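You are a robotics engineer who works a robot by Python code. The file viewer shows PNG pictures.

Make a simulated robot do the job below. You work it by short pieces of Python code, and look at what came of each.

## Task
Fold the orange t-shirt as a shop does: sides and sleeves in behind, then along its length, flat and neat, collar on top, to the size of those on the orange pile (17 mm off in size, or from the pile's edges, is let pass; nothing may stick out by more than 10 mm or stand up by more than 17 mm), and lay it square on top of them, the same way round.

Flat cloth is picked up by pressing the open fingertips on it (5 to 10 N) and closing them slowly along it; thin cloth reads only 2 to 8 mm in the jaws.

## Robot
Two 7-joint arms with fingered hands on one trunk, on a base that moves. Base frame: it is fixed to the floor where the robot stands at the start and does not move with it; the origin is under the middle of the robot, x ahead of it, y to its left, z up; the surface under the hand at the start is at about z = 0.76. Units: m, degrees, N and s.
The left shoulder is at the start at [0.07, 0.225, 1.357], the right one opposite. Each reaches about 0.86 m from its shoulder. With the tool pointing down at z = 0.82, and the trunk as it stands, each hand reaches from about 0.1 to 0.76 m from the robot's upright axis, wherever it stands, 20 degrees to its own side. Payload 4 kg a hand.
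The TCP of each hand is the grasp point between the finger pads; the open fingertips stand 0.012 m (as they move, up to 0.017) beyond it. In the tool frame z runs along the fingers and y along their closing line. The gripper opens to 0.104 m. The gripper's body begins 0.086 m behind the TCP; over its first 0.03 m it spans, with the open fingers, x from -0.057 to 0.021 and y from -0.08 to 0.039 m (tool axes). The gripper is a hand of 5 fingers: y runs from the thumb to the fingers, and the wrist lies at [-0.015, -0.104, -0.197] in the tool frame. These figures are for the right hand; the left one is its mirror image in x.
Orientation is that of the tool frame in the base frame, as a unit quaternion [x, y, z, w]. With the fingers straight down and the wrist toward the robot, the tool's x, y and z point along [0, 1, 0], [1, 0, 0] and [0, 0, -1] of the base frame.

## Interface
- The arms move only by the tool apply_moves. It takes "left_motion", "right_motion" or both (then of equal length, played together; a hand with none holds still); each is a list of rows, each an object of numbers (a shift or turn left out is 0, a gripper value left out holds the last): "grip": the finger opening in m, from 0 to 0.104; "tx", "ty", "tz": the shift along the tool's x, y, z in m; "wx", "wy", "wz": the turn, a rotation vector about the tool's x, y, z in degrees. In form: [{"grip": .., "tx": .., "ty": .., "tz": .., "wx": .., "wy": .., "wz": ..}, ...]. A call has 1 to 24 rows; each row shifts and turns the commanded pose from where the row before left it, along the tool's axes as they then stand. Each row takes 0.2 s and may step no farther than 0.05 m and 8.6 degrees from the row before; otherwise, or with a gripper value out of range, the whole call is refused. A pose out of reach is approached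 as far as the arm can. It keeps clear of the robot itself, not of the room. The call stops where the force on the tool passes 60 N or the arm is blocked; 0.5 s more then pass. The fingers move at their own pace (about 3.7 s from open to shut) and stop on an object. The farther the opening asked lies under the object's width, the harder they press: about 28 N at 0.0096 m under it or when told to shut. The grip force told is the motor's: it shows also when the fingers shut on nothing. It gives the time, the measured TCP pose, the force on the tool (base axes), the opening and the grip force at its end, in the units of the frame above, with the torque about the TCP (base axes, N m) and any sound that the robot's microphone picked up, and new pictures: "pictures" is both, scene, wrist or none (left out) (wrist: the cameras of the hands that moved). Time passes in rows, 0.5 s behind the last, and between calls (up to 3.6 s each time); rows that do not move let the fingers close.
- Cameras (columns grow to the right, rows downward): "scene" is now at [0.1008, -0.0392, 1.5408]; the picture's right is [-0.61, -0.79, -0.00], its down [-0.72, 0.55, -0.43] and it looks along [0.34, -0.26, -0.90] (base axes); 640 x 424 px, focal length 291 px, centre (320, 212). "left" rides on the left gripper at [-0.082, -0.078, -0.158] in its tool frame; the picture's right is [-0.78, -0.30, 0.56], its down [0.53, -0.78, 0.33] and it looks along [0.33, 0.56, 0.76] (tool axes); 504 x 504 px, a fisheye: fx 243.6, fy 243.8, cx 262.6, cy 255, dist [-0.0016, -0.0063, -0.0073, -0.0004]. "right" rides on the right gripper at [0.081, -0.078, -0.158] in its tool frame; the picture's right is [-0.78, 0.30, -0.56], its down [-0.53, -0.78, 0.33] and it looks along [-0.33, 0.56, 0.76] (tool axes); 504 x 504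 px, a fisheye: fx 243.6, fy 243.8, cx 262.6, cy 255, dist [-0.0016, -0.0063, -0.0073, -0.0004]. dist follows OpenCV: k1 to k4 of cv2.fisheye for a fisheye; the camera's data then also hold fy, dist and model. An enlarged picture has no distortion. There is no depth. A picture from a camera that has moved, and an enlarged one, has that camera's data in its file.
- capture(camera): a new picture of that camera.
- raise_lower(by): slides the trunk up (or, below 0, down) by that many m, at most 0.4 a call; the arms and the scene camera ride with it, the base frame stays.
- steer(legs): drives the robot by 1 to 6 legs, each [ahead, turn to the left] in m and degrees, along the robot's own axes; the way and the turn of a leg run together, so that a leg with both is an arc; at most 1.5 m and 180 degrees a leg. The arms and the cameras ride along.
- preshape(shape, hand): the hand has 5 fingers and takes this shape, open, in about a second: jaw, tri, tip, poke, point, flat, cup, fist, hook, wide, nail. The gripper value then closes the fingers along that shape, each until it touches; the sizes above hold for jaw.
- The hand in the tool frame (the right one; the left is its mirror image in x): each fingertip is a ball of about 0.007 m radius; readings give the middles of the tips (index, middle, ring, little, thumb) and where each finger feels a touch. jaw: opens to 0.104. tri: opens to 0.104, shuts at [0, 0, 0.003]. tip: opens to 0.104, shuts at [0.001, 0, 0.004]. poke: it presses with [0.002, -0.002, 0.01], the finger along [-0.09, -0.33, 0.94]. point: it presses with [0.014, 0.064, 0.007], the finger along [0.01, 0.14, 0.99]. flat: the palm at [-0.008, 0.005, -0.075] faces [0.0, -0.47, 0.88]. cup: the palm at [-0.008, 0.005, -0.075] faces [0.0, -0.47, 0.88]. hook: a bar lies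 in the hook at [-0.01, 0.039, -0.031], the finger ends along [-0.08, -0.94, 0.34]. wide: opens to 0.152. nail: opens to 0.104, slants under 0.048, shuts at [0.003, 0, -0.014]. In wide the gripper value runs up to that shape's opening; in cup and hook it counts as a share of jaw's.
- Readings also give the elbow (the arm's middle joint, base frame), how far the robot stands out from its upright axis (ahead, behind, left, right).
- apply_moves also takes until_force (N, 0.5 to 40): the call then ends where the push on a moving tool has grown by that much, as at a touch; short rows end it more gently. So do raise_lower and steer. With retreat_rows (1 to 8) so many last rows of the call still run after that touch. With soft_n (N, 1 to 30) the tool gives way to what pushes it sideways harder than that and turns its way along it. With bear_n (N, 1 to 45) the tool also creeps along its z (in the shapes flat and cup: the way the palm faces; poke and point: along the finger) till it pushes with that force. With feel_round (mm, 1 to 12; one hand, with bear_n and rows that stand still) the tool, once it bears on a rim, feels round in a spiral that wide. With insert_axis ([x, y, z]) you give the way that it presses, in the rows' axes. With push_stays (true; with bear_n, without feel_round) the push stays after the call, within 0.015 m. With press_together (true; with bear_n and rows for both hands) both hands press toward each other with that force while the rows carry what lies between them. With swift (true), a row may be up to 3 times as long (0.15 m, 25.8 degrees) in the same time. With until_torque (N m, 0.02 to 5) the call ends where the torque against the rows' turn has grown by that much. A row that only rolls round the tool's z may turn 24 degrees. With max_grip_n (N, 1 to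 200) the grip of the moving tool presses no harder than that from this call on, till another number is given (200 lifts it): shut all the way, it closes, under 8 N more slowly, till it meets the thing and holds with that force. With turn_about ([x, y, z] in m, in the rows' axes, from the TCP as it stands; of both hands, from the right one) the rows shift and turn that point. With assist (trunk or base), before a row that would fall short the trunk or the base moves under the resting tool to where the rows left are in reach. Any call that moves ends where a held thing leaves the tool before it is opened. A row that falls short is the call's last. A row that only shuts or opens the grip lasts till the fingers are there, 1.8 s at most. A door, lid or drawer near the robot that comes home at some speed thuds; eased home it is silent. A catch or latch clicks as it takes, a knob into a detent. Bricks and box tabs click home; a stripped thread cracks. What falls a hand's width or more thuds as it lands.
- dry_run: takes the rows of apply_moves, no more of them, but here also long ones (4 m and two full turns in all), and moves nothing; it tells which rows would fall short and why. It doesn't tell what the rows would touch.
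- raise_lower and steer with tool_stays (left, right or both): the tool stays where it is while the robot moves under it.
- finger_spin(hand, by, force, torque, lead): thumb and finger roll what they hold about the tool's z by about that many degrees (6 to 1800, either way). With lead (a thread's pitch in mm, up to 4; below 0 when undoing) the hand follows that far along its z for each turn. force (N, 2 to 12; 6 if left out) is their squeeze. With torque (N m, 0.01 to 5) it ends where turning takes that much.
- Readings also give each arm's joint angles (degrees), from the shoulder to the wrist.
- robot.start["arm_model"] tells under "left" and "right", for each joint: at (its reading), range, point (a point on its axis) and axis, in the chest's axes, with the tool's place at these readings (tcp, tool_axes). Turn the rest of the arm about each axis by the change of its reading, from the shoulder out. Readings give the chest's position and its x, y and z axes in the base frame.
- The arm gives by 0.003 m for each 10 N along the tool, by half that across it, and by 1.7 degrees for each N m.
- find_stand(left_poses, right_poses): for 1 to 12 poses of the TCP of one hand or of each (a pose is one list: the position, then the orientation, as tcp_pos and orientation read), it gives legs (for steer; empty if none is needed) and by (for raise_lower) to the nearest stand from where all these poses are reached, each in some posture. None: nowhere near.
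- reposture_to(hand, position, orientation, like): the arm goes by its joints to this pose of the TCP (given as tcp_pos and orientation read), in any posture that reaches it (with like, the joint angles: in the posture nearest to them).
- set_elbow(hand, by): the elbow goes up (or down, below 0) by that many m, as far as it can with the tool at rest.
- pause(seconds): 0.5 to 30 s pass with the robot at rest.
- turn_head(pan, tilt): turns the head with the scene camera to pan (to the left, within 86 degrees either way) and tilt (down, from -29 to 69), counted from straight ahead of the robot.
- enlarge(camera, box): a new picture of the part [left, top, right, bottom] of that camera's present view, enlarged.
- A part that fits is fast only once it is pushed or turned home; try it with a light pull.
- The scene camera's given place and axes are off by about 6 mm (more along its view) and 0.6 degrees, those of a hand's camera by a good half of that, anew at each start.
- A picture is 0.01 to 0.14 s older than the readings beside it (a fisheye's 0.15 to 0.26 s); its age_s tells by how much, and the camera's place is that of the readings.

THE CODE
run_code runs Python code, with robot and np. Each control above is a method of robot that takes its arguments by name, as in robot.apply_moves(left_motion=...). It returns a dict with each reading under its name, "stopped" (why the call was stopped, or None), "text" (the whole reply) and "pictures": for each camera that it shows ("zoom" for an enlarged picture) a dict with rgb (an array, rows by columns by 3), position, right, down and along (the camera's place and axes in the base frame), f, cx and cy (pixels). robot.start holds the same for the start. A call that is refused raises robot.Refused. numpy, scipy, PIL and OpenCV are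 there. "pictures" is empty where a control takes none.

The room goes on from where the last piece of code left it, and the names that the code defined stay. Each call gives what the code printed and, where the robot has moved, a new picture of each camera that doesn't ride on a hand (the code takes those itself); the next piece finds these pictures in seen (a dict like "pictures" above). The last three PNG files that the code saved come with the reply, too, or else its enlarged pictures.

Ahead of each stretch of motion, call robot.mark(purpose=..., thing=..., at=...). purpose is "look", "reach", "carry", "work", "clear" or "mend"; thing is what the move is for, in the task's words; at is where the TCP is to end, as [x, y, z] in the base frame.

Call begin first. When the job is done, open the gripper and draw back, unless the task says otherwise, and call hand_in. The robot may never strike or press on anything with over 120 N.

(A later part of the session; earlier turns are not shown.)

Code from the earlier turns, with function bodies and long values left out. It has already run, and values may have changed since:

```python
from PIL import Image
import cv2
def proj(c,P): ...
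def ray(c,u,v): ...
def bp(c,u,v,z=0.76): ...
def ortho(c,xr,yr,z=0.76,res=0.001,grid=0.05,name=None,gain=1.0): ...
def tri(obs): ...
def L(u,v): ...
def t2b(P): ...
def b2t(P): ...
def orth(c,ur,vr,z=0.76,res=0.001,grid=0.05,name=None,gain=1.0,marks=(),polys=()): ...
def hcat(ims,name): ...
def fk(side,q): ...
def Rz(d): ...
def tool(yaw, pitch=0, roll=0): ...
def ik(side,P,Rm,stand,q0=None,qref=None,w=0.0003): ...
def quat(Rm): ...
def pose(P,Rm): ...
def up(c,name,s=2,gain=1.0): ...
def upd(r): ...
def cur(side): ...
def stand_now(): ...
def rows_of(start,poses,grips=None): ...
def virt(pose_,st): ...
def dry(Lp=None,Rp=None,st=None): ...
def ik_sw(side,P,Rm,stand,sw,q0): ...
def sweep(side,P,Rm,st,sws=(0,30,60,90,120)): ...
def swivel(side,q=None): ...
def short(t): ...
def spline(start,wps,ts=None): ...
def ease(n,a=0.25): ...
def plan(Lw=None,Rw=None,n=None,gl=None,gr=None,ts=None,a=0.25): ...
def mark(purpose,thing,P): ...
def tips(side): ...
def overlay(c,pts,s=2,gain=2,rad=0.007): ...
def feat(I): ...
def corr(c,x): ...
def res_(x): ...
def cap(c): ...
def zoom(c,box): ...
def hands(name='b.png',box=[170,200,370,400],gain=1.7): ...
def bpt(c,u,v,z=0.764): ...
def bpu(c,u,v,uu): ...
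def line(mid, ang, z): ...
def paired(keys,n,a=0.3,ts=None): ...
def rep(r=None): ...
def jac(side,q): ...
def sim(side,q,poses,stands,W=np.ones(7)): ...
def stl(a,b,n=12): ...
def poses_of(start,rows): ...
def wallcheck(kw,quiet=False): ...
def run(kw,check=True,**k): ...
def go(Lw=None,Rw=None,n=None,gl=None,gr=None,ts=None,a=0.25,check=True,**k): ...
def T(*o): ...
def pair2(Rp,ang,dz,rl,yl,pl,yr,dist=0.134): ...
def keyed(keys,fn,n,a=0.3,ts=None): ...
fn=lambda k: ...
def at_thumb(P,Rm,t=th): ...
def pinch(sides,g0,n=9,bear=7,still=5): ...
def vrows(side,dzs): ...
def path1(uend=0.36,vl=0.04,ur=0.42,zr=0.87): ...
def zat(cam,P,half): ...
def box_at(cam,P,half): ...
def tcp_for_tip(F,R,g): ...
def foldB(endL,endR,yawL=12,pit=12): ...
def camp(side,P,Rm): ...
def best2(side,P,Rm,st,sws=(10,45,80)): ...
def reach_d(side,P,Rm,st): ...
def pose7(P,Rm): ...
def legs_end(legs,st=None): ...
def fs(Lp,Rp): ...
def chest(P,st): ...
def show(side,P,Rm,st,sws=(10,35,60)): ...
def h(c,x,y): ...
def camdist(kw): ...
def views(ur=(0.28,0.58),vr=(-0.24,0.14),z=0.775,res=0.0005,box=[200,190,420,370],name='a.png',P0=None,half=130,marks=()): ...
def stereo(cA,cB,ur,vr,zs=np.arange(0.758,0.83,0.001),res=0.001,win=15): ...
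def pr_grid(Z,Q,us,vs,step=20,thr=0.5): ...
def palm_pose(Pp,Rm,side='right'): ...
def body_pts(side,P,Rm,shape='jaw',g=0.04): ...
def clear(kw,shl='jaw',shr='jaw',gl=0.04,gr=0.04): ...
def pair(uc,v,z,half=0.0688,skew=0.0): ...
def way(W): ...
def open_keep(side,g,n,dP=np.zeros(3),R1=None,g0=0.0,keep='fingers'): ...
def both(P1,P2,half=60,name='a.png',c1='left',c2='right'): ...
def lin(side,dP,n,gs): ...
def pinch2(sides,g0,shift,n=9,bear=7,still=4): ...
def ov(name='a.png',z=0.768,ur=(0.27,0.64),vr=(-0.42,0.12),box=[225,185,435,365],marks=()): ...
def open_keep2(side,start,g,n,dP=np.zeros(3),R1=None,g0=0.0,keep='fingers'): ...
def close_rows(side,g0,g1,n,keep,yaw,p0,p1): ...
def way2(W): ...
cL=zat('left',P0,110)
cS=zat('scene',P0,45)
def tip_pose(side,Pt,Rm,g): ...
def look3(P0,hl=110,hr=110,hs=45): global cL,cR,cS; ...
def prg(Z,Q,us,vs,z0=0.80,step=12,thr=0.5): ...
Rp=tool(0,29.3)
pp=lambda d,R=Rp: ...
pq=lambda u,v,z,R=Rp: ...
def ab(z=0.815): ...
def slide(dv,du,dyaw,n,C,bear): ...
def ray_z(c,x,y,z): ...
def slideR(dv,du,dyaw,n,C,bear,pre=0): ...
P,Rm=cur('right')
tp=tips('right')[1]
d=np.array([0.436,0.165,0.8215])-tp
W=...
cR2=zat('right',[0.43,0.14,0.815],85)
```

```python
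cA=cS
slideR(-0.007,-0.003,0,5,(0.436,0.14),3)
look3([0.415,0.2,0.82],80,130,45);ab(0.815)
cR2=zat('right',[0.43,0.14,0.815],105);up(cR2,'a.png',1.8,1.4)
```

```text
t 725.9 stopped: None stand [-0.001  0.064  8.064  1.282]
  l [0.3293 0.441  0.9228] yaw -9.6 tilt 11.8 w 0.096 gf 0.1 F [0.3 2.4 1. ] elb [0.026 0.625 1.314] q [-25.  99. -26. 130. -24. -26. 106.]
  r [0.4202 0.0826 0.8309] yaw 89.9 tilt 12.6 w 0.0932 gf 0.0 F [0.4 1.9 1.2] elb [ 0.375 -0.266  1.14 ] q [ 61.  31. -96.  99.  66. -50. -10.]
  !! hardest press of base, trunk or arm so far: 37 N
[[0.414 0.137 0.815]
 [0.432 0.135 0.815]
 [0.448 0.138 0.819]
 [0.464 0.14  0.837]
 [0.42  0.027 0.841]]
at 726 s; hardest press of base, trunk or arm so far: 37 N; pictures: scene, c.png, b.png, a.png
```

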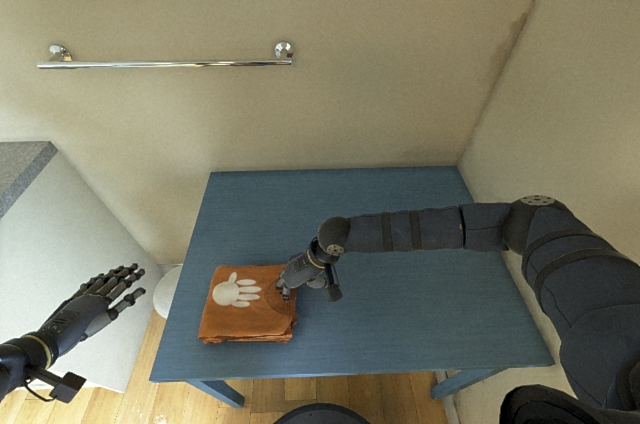

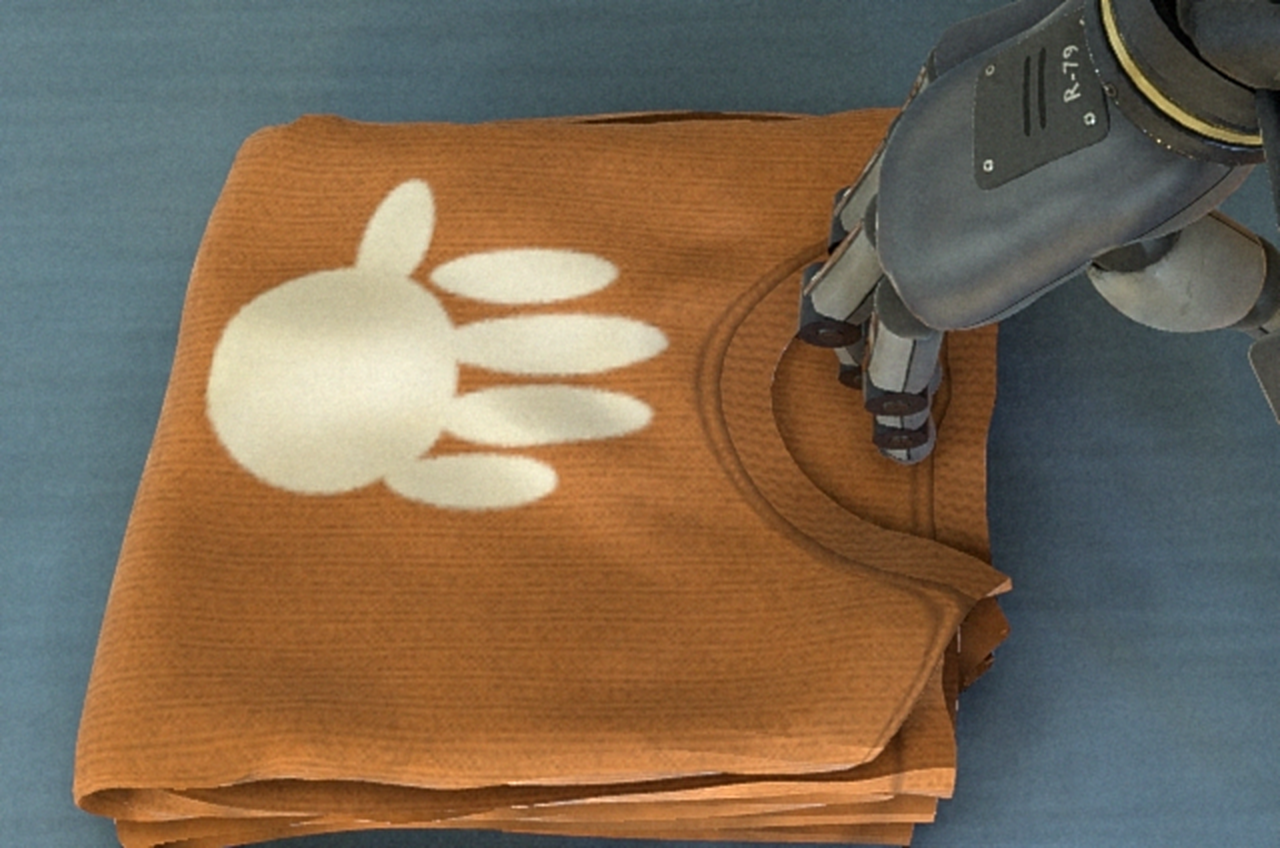

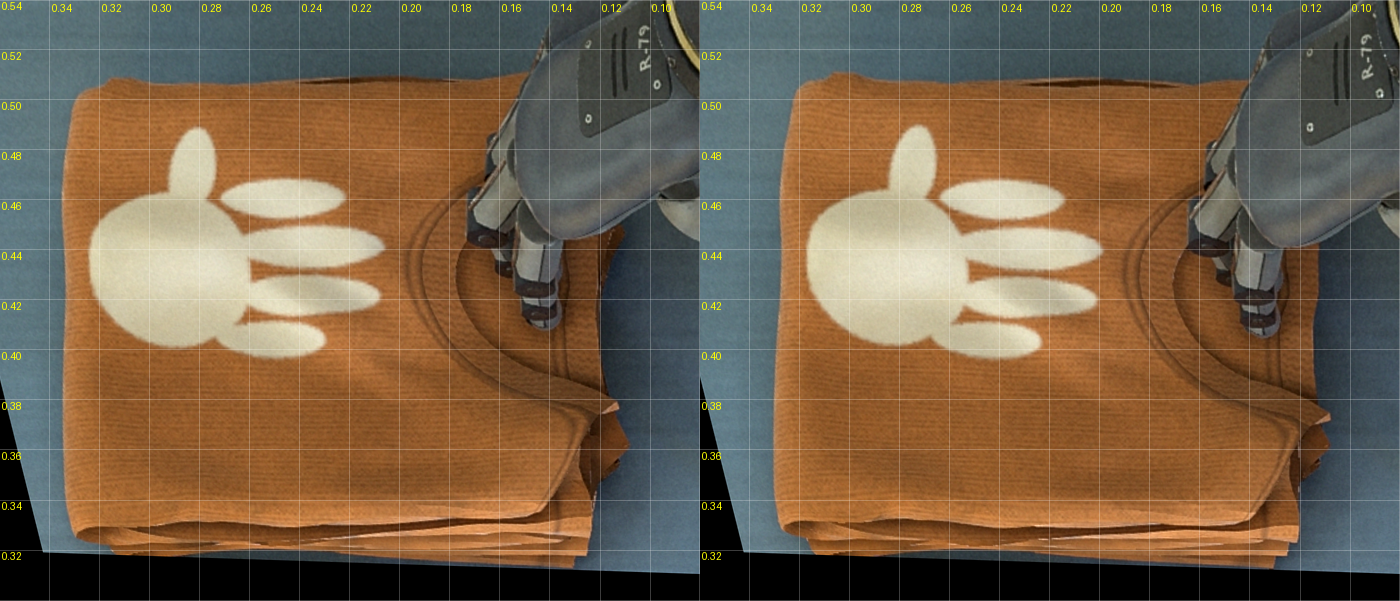

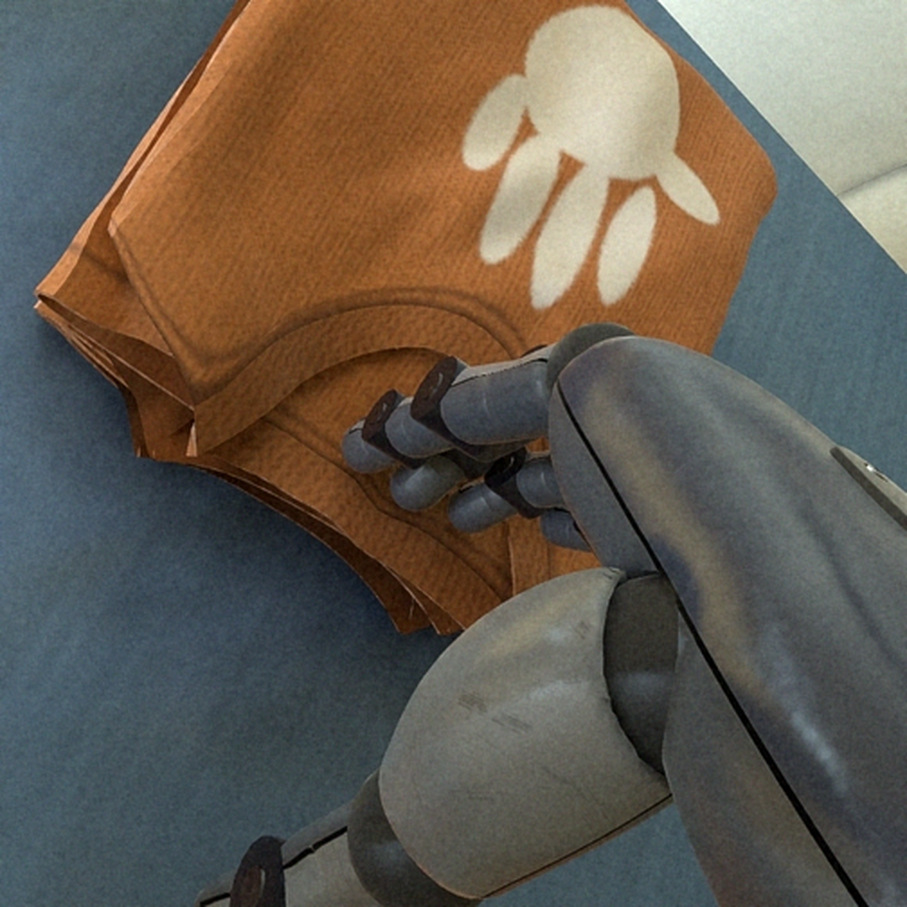

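```python
cA=cS
P,Rm=cur('right')
Rw=[(P+np.array([0.0,0,0.018]),Rm),(P+np.array([0.025,-0.008,0.05]),tool(89,-10)),(np.array([0.50,0.05,0.90]),tool(86,-6)),(np.array([0.535,0.035,0.905]),tool(85,-4))]
kw=plan(None,Rw,n=9)
mark('clear','orange t-shirt',Rw[-1][0])
r=run(kw)
look3([0.415,0.22,0.82],75,95,45);ab(0.815)
cR2=zat('right',[0.42,0.19,0.81],95);up(cR2,'a.png',2,1.5)
Z,Q,us,vs=stereo(cL,cR2,(0.32,0.51),(0.10,0.34),zs=np.arange(0.795,0.85,0.001));prg(Z,Q,us,vs,step=12,thr=0.6)
```

```text
pred elbow min v -0.306 z 1.143, wrist min v -0.056 [ 67.  39. -87.  89.  90. -50. -34.]
t 728.2 stopped: None stand [-0.001  0.064  8.064  1.282]
  l [0.3293 0.4409 0.9228] yaw -9.6 tilt 11.8 w 0.096 gf 0.2 F [0.3 2.3 1.1] elb [0.026 0.625 1.314] q [-25.  99. -26. 130. -24. -26. 106.]
  r [0.5352 0.0345 0.9045] yaw 85.1 tilt 4.0 w 0.093 gf 0.0 F [-1.6  0.1  1.5] elb [ 0.371 -0.307  1.176] q [ 66.  39. -86.  89.  90. -50. -34.]
  !! hardest press of base, trunk or arm so far: 37 N
   u\v 0.334 0.322 0.310 0.298 0.286 0.274 0.262 0.250 0.238 0.226 0.214 0.202 0.190 0.178 0.166 0.154 0.142 0.130 0.118 0.106
 0.504     .     .     .    17    18     .     .     .     .    13     .    15    19    18    17    17    17    17     .     .
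 0.492     .     .     .     .     .     .     .     .     .     .     .     .     .     .     .     2     .     .     .     .
 0.480     .     .     .     .    30    30    30     .     .     .     .     .     .     .     .     7     8    10     .     .
 0.468     .     .     .     .    28    29    30    26    27    28    27     .    22     .     .    12    12    11     .     .
 0.456     .     .     .    21     .     .     .    25    24    26    27     .     .    24     .     .    14     .     9     .
 0.444     .    28    29     .    44    27    27    24    23    24    25    25     .     .    20    26    14     .     9     .
 0.432    16    26    26     .    23    26    25    24    22    21    22    24     .     .    19     .    15     .     9     .
 0.420     .    25     .    21    19     .     .    19     1    22    22    22     .     9     .     .     .    -4    10     .
 0.408     .     .     .    19    17     1    48    48    36    22    21    21     .     .     .     .     .     .     .     .
 0.396     .    22     .    18    17     .    19    17    16    36    36    20     .     .     .     3     .     .     .     .
 0.384     .    23     .     .     .     .    19    17    17     .    18    18     .     .    15     3     3     4     5     .
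 0.372     .     .     .     .     .     .     .     .     .     .     .    18     .     .     .     .     .     .     .     .
 0.360     .     .     .     .     .     .     .     .     .     .     .     .     .     .     .     .     .     .     .     .
 0.348     .     .     .     .     .    25     .     .     .    24    24    23    20    19    21    21    21    21     .     .
 0.336     .     .     .     .     .     .    20    19    19    20    19    18    18    18    17    16     .     .     .     .
 0.324     .     .     .     .     .     .     .    19    19    20    19    18    49     .     .     .     .     .     .     .
at 728 s; hardest press of base, trunk or arm so far: 37 N; pictures: scene, c.png, b.png, a.png
```

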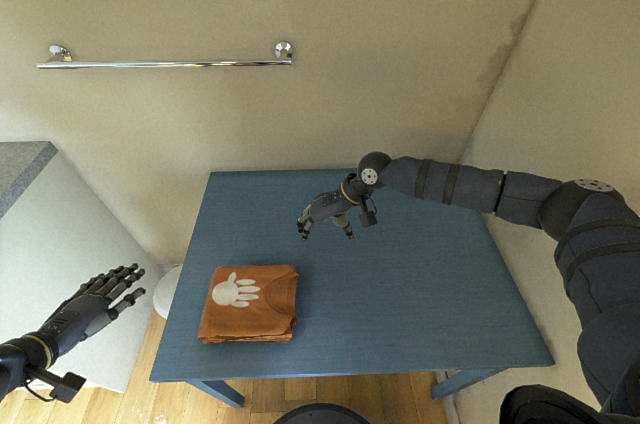

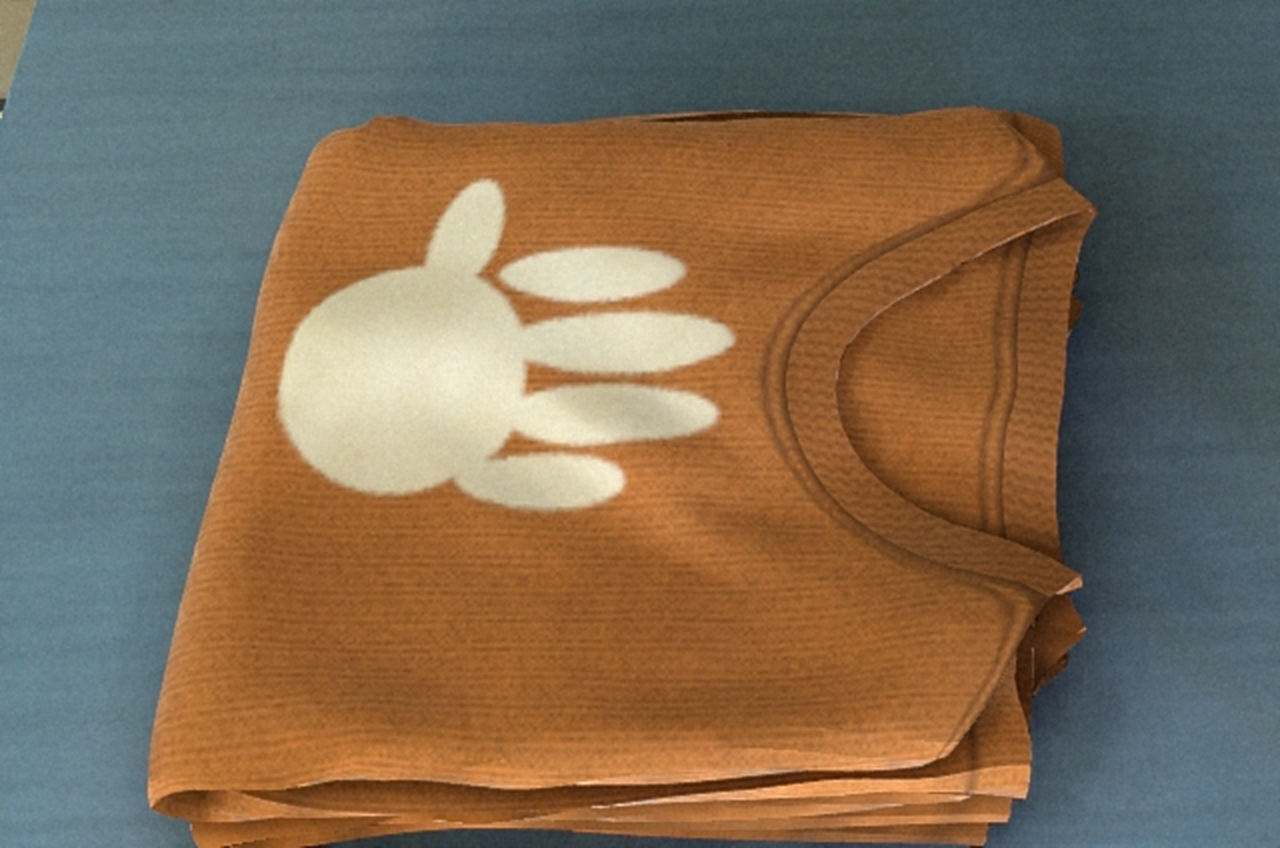

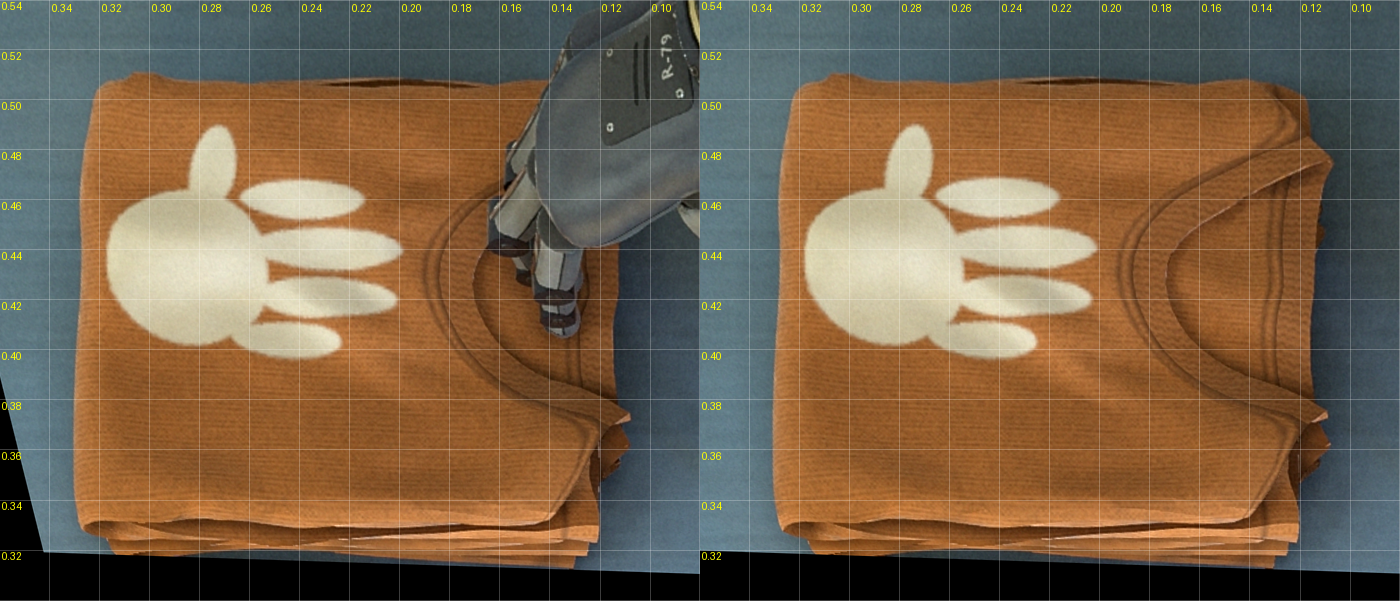

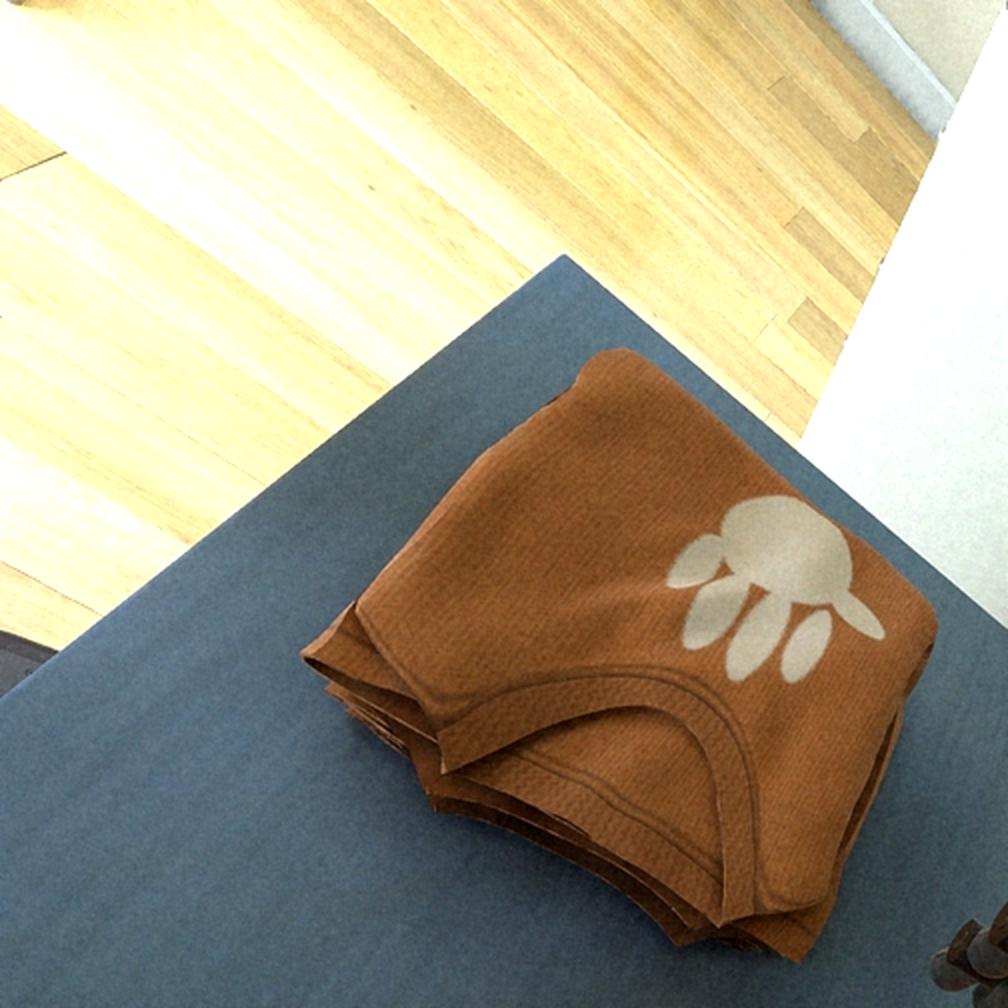

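```python
cL2=zat('left',[0.43,0.26,0.81],62);cS2=zat('scene',[0.41,0.22,0.81],50)
cR5=zat('right',[0.44,0.27,0.82],50)
def ms(cams,ur,vr,zs=np.arange(0.795,0.845,0.0005),res=0.001,win=18):
    us=np.arange(ur[1],ur[0],-res);vs=np.arange(vr[1],vr[0],-res);Y,X=np.meshgrid(vs,us)
    G=[np.log(cv2.cvtColor(np.ascontiguousarray(c['rgb']),cv2.COLOR_RGB2GRAY).astype(np.float32)+5) for c in cams];S=[]
    bx=lambda x:cv2.GaussianBlur(x,(0,0),win/3)
    for z in zs:
        P=t2b(np.stack([X,Y,np.full_like(X,z)],-1));w=[]
        for c,g in zip(cams,G):
            uv=proj(c,P).astype(np.float32);im=cv2.remap(g,uv[...,0],uv[...,1],cv2.INTER_LINEAR,borderValue=0)
            im=cv2.GaussianBlur(im,(0,0),0.7);w.append(im-cv2.GaussianBlur(im,(0,0),3))
        S.append(bx(w[0]*w[1])/np.sqrt(bx(w[0]**2)*bx(w[1]**2)+1e-12))
    S=np.array(S);return zs[S.argmax(0)],S.max(0),us,vs
for nm,p in(('S-R',(cS2,cR5)),('S-L',(cS2,cL2)),('L-R',(cL2,cR5))):
    print(nm);prg(*ms(p,(0.33,0.51),(0.19,0.34)),step=12,thr=0.45)
J=Image.new('RGB',(1612,806));J.paste(up(cL2,None,1.6,1.2),(0,0));J.paste(up(cR5,None,1.6,1.5),(806,0));J.save('a.png')
```

```text
S-R
   u\v 0.334 0.322 0.310 0.298 0.286 0.274 0.262 0.250 0.238 0.226 0.214 0.202 0.190
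 0.504     .     .     .     .     .     .     .     .    24     .     .     .     .
 0.492     .    27    28     .     .     .     .     .     .     .     .     .     .
 0.480     .    26    27     .    33     .    31    20    23     .     .     .     .
 0.468    25    26     .     .     .    31    32    22    24    26    26     .     .
 0.456     .     .     .     .     .     .     .    22    22    25    27     .     .
 0.444    19     .     .     .     .    27    27    20    21    22    24    24    13
 0.432    19     .    28    28    21    27    26    21    20    20    20     .    15
 0.420     .     .     .    21    17     .     .    18    20    20    21    22    23
 0.408    22    23    22    19    16     .     .    18    20    22    19    21     .
 0.396    23    23    20    18    16     .    19    16    15    43    44    19    17
 0.384    23    24     .     .     .     .    18    17    15     .    19    18     .
 0.372    24    24     .     .     .     .     .     .     .     .     .     .     .
 0.360     .    24     .     .     .     .     .     .     .     .     .     .     .
 0.348    23    24     .     .     .     .     .     .     .     .     .     .     .
 0.336     .     .     .     .    21     .     .     .     .     .     .     .     .
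S-L
   u\v 0.334 0.322 0.310 0.298 0.286 0.274 0.262 0.250 0.238 0.226 0.214 0.202 0.190
 0.504     .     .     .     .     .     .    27    26    24    25    24    23    22
 0.492     .     .     .     .    23    27    28    26     .    25    24    22    22
 0.480    -1    12     .    25    24    27    27    28    28    27    26    25    25
 0.468    -3    13    24    25    24    25    26    28    28    28    27    25    23
 0.456    -5     .    23    26    25    25    26    26    26    27    26    25    23
 0.444    -5    22    22    25    26    26    25    25    25    25    25    24    23
 0.432    -5    22    22    22    29    25    23    23    23    22    22    23    24
 0.420    -4    37    21    19    17    17    17    18    22    22    22    21    21
 0.408    -3     9    19    18    17    18    17    18    20    22    22    21    20
 0.396    -1     9    18    17    17    18    18    17    17    20    20    19    17
 0.384     1    10    20    18    18    18    18    17    17    17    18    18    18
 0.372     3     .    21    20    19    19    19    18    18    18    19    18    17
 0.360     .     .    22     .     .    19    20    21    21    21     .     .     .
 0.348     .     .    23    23    13    14    24    23    23     8     .     .     .
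 0.336     .     .    14    13    15    15    14    24    24     9     .     .     .
L-R
   u\v 0.334 0.322 0.310 0.298 0.286 0.274 0.262 0.250 0.238 0.226 0.214 0.202 0.190
 0.504     .     .     .    15    22    23    24     .    23    22     .     .     .
 0.492     .     .     .     .     .     .     .     .     .     .     .     .     3
 0.480     .     .     .     .    30     .    29     .    26     .     .     .     .
 0.468     .     .     .     .    28    29    29    25    26    27    27     .     .
 0.456     .     .     .    19     .     .     .    24    23    23    27     .     .
 0.444    30     .     .     .     .    27    26    23    23    23    24    24    24
 0.432    29    26    26     .    24    26     .    23    21    21    21     .    24
 0.420    29    25     .     .    17     .     .     .    21    21    21    22    22
 0.408    17     .     .    18    17     1     .    18    35    22    21    21     .
 0.396    18     .    19    18    16     .    18    17    15    35    35    19    18
 0.384    18     .     .     .     .     .    18    17    16     .    18    18     .
 0.372     .     .     .     .     .     .     .     .     .     .     .     .     .
 0.360     .     .     .     .     .     .     .     .     .     .     .     .     .
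 0.348    26    26     .     .     .    24     .     .     .     .     .     .     .
 0.336    26    26     .     .     .     .     .     .     .     .     .     .     .
at 728 s; hardest press of base, trunk or arm so far: 37 N; pictures: a.png
```

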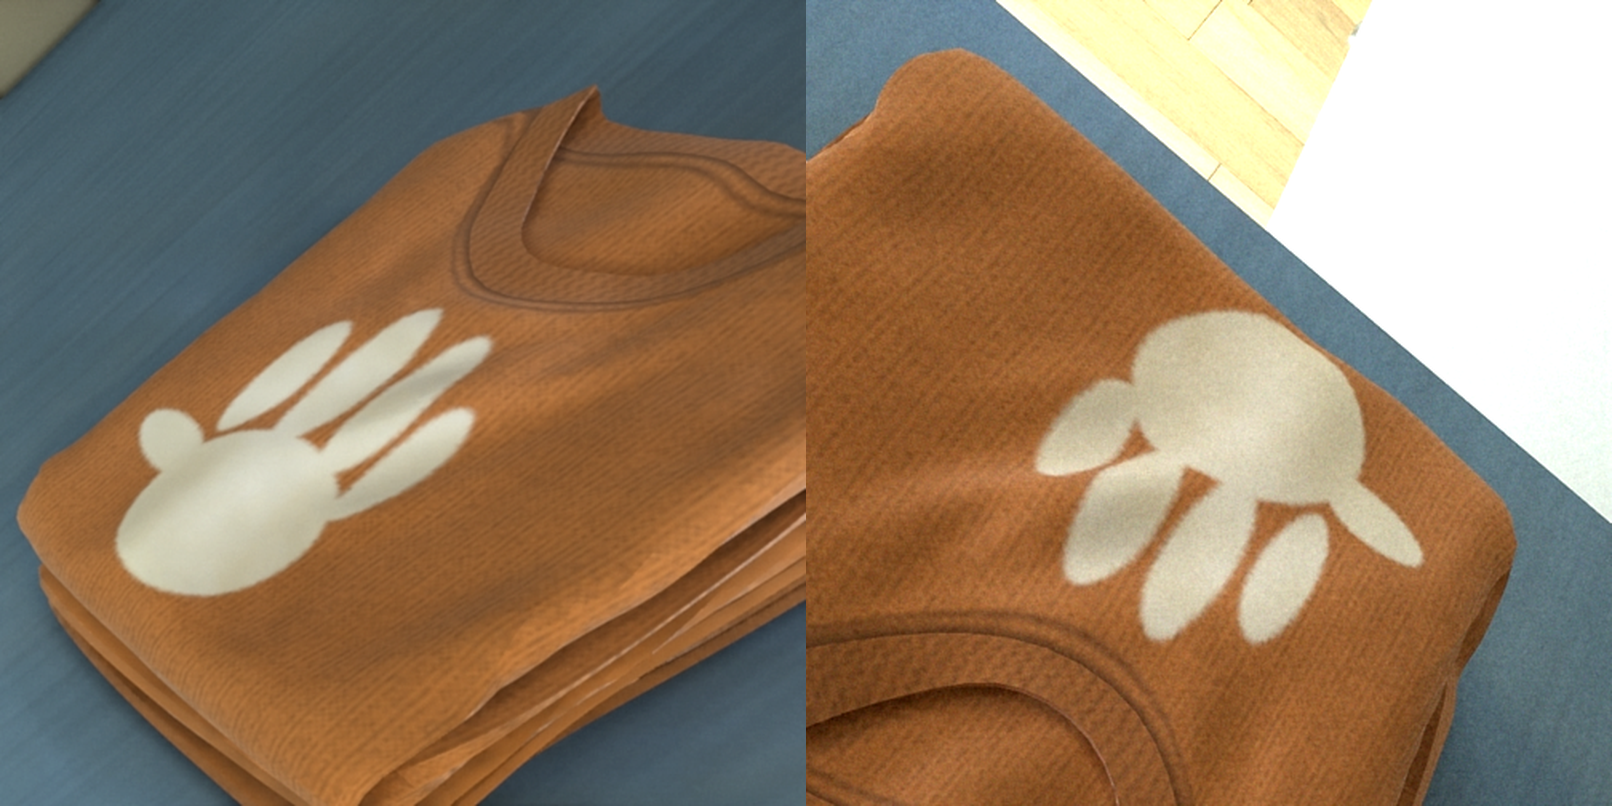

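```python
cA=cS
P,Rm=cur('left');e=pq(0.412,0.275,0.826)
W=[(np.array([0.375,0.385,0.885]),tool(-6,18)),(e[0]+np.array([-0.012,0.025,0.065]),tool(-1,27.5)),(e[0]+np.array([0,0.001,0.025]),Rp),e]
kw=plan(W,None,n=13)
cl=clear(kw,'flat','jaw',0.04,0.095);print(cl);assert cl.min()>0.03
for Pp,Rr in poses_of(cur('left'),kw['left_motion']):
    A,ra=body_pts('left',Pp,Rr,'flat',0.04);i=np.argmin(A[:,2]-ra);print(np.round(Pp,3),round(A[i,2]-ra[i],3))
mark('work','orange t-shirt',e[0])
r=run(kw)
r=robot.apply_moves(left_motion=[{}]*9,bear_n=22,push_stays=True);rep(r)
print(np.round(tips('left'),3))
look3([0.415,0.22,0.82],100,95,45)
```

```text
[0.299 0.287 0.268 0.244 0.22  0.195 0.172 0.152 0.138 0.131 0.138 0.143 0.145]
[0.332 0.438 0.921] 0.951
[0.34  0.429 0.915] 0.946
[0.353 0.414 0.905] 0.939
[0.368 0.394 0.891] 0.928
[0.383 0.374 0.878] 0.916
[0.398 0.351 0.865] 0.905
[0.412 0.328 0.852] 0.893
[0.424 0.307 0.837] 0.879
[0.434 0.289 0.82 ] 0.862
[0.443 0.272 0.797] 0.839
[0.444 0.268 0.776] 0.819
[0.444 0.267 0.763] 0.805
[0.444 0.267 0.758] 0.801
t 731.0 stopped: None stand [-0.001  0.063  8.064  1.282]
  l [0.4429 0.2664 0.7581] yaw -0.3 tilt 29.1 w 0.096 gf 0.1 F [-1.2  2.4  3.2] elb [-0.023  0.386  0.97 ] q [-12.  19. -28.  96. -48. -22.  66.]
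  r [0.5351 0.0346 0.9046] yaw 85.1 tilt 4.0 w 0.093 gf 0.0 F [ 0.3 -0.3 -0.1] elb [ 0.371 -0.307  1.176] q [ 66.  39. -86.  89.  90. -50. -34.]
  !! hardest press of base, trunk or arm so far: 37 N
t 733.2 stopped: None stand [-0.003  0.063  8.064  1.282]
  l [0.4437 0.2657 0.7505] yaw 0.1 tilt 29.1 w 0.096 gf 0.0 F [-0.8  3.6 22. ] elb [-0.021  0.382  0.968] q [-12.  18. -27.  94. -48. -20.  66.]
  r [0.5336 0.0343 0.9053] yaw 85.1 tilt 4.0 w 0.093 gf 0.1 F [ 0.1 -0.6  0.2] elb [ 0.371 -0.307  1.176] q [ 66.  39. -86.  89.  90. -50. -34.]
  !! hardest press of base, trunk or arm so far: 37 N
[[0.516 0.254 0.818]
 [0.527 0.277 0.818]
 [0.517 0.299 0.817]
 [0.492 0.322 0.819]
 [0.47  0.227 0.819]]
at 733 s; hardest press of base, trunk or arm so far: 37 N; pictures: scene, a.png, c.png
```

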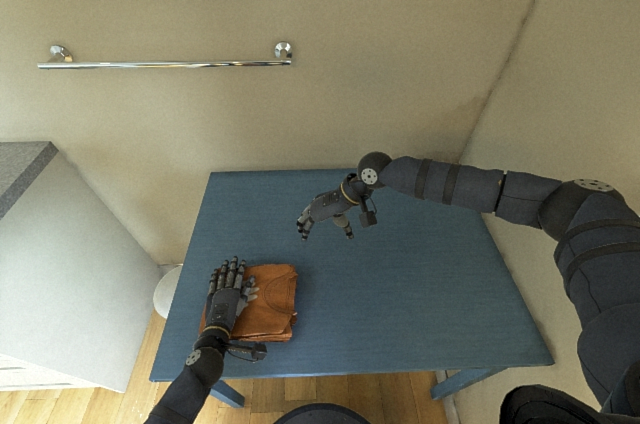

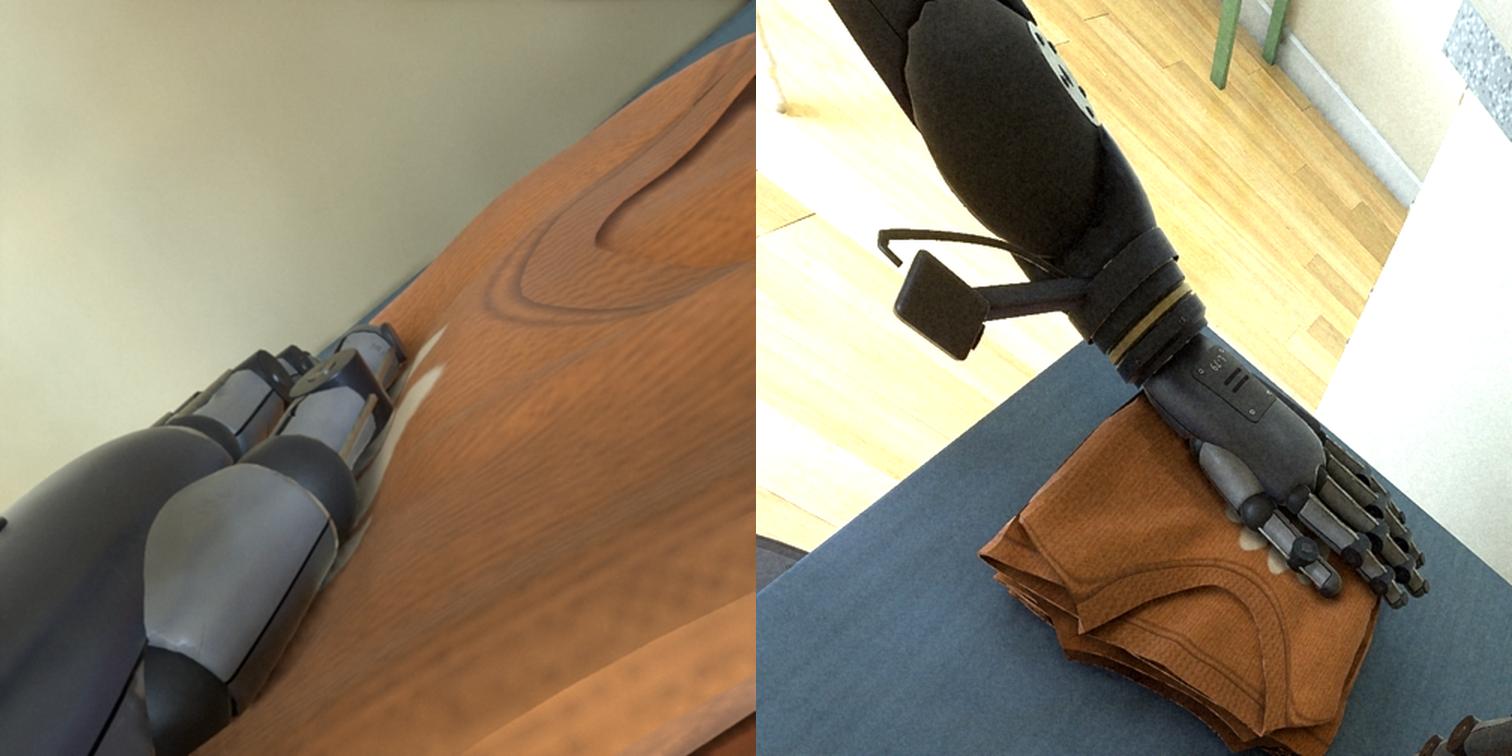

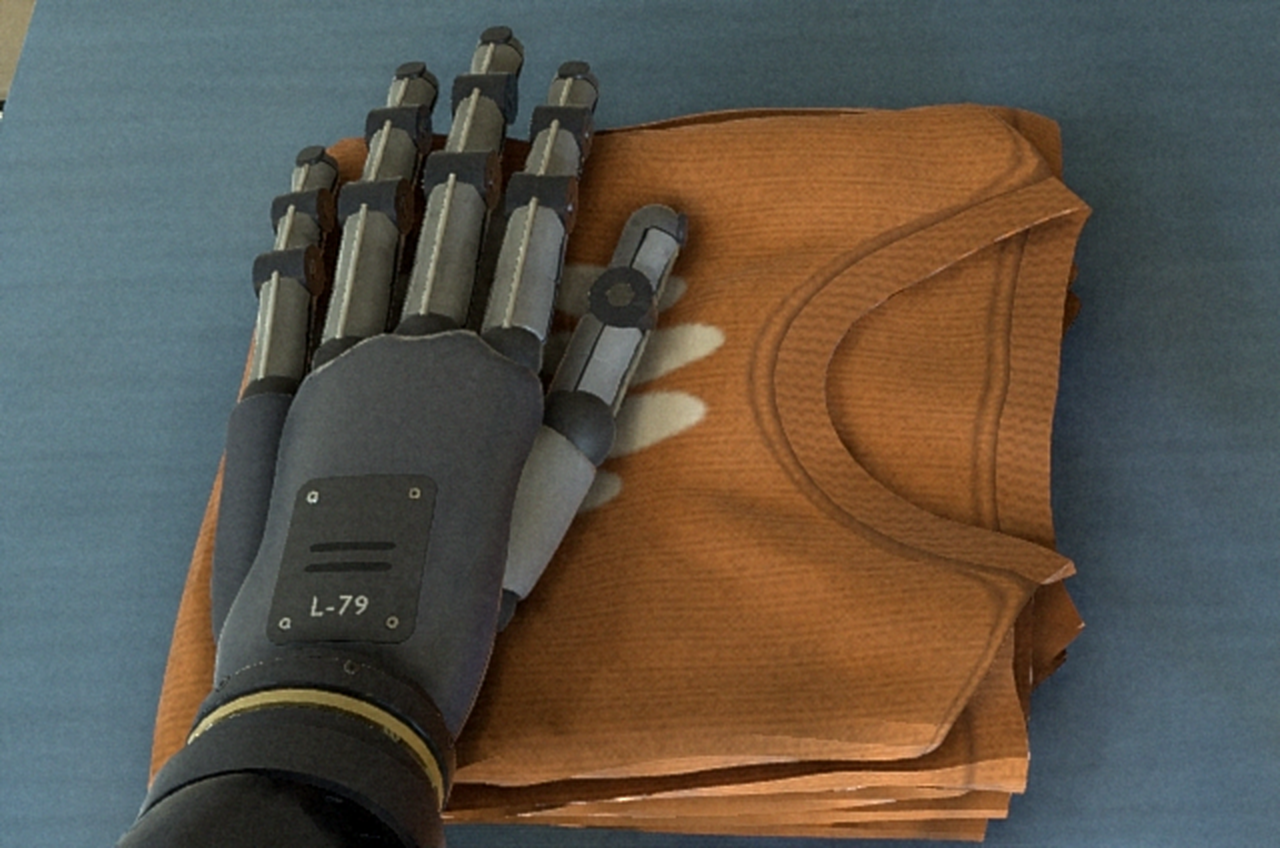

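```python
P,Rm=cur('left')
e=(np.array([0.33,0.44,0.93]),tool(-10,12))
W=[(P+np.array([0,0,0.02]),Rm),(P+np.array([-0.005,0.012,0.055]),Rm),(np.array([0.385,0.365,0.885]),tool(-5,19)),e]
kw=plan(W,None,n=12)
mark('clear','orange t-shirt',e[0])
r=run(kw)
look3([0.415,0.22,0.82],75,95,45);ab(0.815)
cL2=zat('left',[0.43,0.26,0.81],62);cS2=zat('scene',[0.41,0.22,0.81],50);cR5=zat('right',[0.44,0.27,0.82],50)
for nm,p in(('S-R',(cS2,cR5)),('S-L',(cS2,cL2)),('L-R',(cL2,cR5))):
    print(nm);prg(*ms(p,(0.33,0.51),(0.19,0.34)),step=12,thr=0.45)
cR2=zat('right',[0.42,0.19,0.81],95);up(cR2,'a.png',2,1.5)
```

```text
t 736.2 stopped: None stand [-0.001  0.064  8.059  1.281]
  l [0.3283 0.4374 0.9253] yaw -10.0 tilt 11.7 w 0.096 gf 0.1 F [-0.3  1.6  0.7] elb [0.035 0.625 1.319] q [-31. 101. -21. 132. -24. -29. 106.]
  r [0.5345 0.0352 0.9052] yaw 85.1 tilt 4.1 w 0.093 gf 0.0 F [ 0.8 -1.2 -0.3] elb [ 0.371 -0.307  1.176] q [ 66.  39. -86.  89.  90. -50. -34.]
  !! hardest press of base, trunk or arm so far: 37 N
S-R
   u\v 0.334 0.322 0.310 0.298 0.286 0.274 0.262 0.250 0.238 0.226 0.214 0.202 0.190
 0.504     .     .     .     .     .     .    28     .     .     .     .     .     .
 0.492     .    23     .     .     .    30    30     .    24     .     .     .     .
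 0.480     .    23     .     .    31    31    30    31    28    27     .     .     .
 0.468    25    25     .     .    29    30    30    29    29    30    30     .    27
 0.456    24    24     .    19    28    30    31    30    28    29    30    30    27
 0.444     .     .    31    32    26    30    31    29    27    27    29    29    29
 0.432    18     .    29    29    28    31    31    28    25    24    26    29    28
 0.420     .     .    27    24    22    23    28    24    23    24    25    27    27
 0.408    22     .    24    22    21    21    23    22    22    22    23    26    26
 0.396     .    23    23    22    21    21    22    21    21    22    24    24    23
 0.384     .    24     .     .    22    22    22    21    21    22    24    24    24
 0.372    24    25     .     .     .     .     .     .     .     .     .     .     .
 0.360    24    25     .     .     .     .     .     .     .     .     .     .     .
 0.348    24    24     .     .     .     .     .     .     .     .     .     .     .
 0.336     .     .     .     .     .     .     .     .     .     .     .     .     .
S-L
   u\v 0.334 0.322 0.310 0.298 0.286 0.274 0.262 0.250 0.238 0.226 0.214 0.202 0.190
 0.504     .     .     .    14    13    15    15    14    14    15    13    13    15
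 0.492     .     3     .     .    19    19    19     .     .     .     .     .     .
 0.480     5     5    16    17    19    19    20    19    20    20    19     .     .
 0.468     6     6    15    15    17    19    20    19    20    20    20     .    13
 0.456     5    16    16    14    16    20    20    19    17    16    20    20     .
 0.444     4    17    17    16    16    20    21    19    16    17    19    20    20
 0.432     4    16    16    16    20    20    19    18    13    12    13    20     .
 0.420     4    34    14    11     9    11    13    11    10    10     4    18     .
 0.408     4    36    11    10     9    10    11    10    10    11    11     .    17
 0.396    -5     4    11    10     9    10    11     9     5     .    14    13    12
 0.384    -3     .     .     .     .     .    11     8     8     .    12    13    13
 0.372    -0     .     .     .     .     .     .     .     .     .    38     .    13
 0.360     .     .     .     .     .     .     .     .     .     .     .     .     .
 0.348     .     .     .     .    -3    -1    -5    -1    -5    -5     .     .     .
 0.336     .     .     .    -2    -3    -3    -5    -0    -5    -5     .     .     .
L-R
   u\v 0.334 0.322 0.310 0.298 0.286 0.274 0.262 0.250 0.238 0.226 0.214 0.202 0.190
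 0.504     8     .     .     .    31    19     .     .    18     .     .     .     .
 0.492     .     .     .     .     .     .     .     .     .     .     .     .    -1
 0.480     .     .     .     .     .     .    25     .     .     .     .    -1     .
 0.468    18     .     .     .    25    25    26    23    24    24    25     .     .
 0.456     .     .     .    16     .    -4     .    23    24    24    25     .     .
 0.444     .    27     .     .     .    26    26    23    21    22    24    24     .
 0.432     .    25    25     .     .    26     .    22    19    19    19     .     .
 0.420     .    23     .    18    17     .     .    18    19    19    21    22     .
 0.408     .     .    18    17    16     .     .    17    17    17    17     .    -5
 0.396    16     .    18    17    16    18    17    16    32    34    34    19    18
 0.384    17     .     .    17    16    17    17    16    15    33    19    19     .
 0.372    18     .     .     .     .     .     .     .     .     .     .     .     .
 0.360     .     .     .     .     .     .     .     .     .     .     .     .     .
 0.348    28    28     .     .     .     .     .     .     .     .     .     .     .
 0.336    28    28     .     .     .     .     5     .     .     .     .     .     .
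at 736 s; hardest press of base, trunk or arm so far: 37 N; pictures: scene, c.png, b.png, a.png
```

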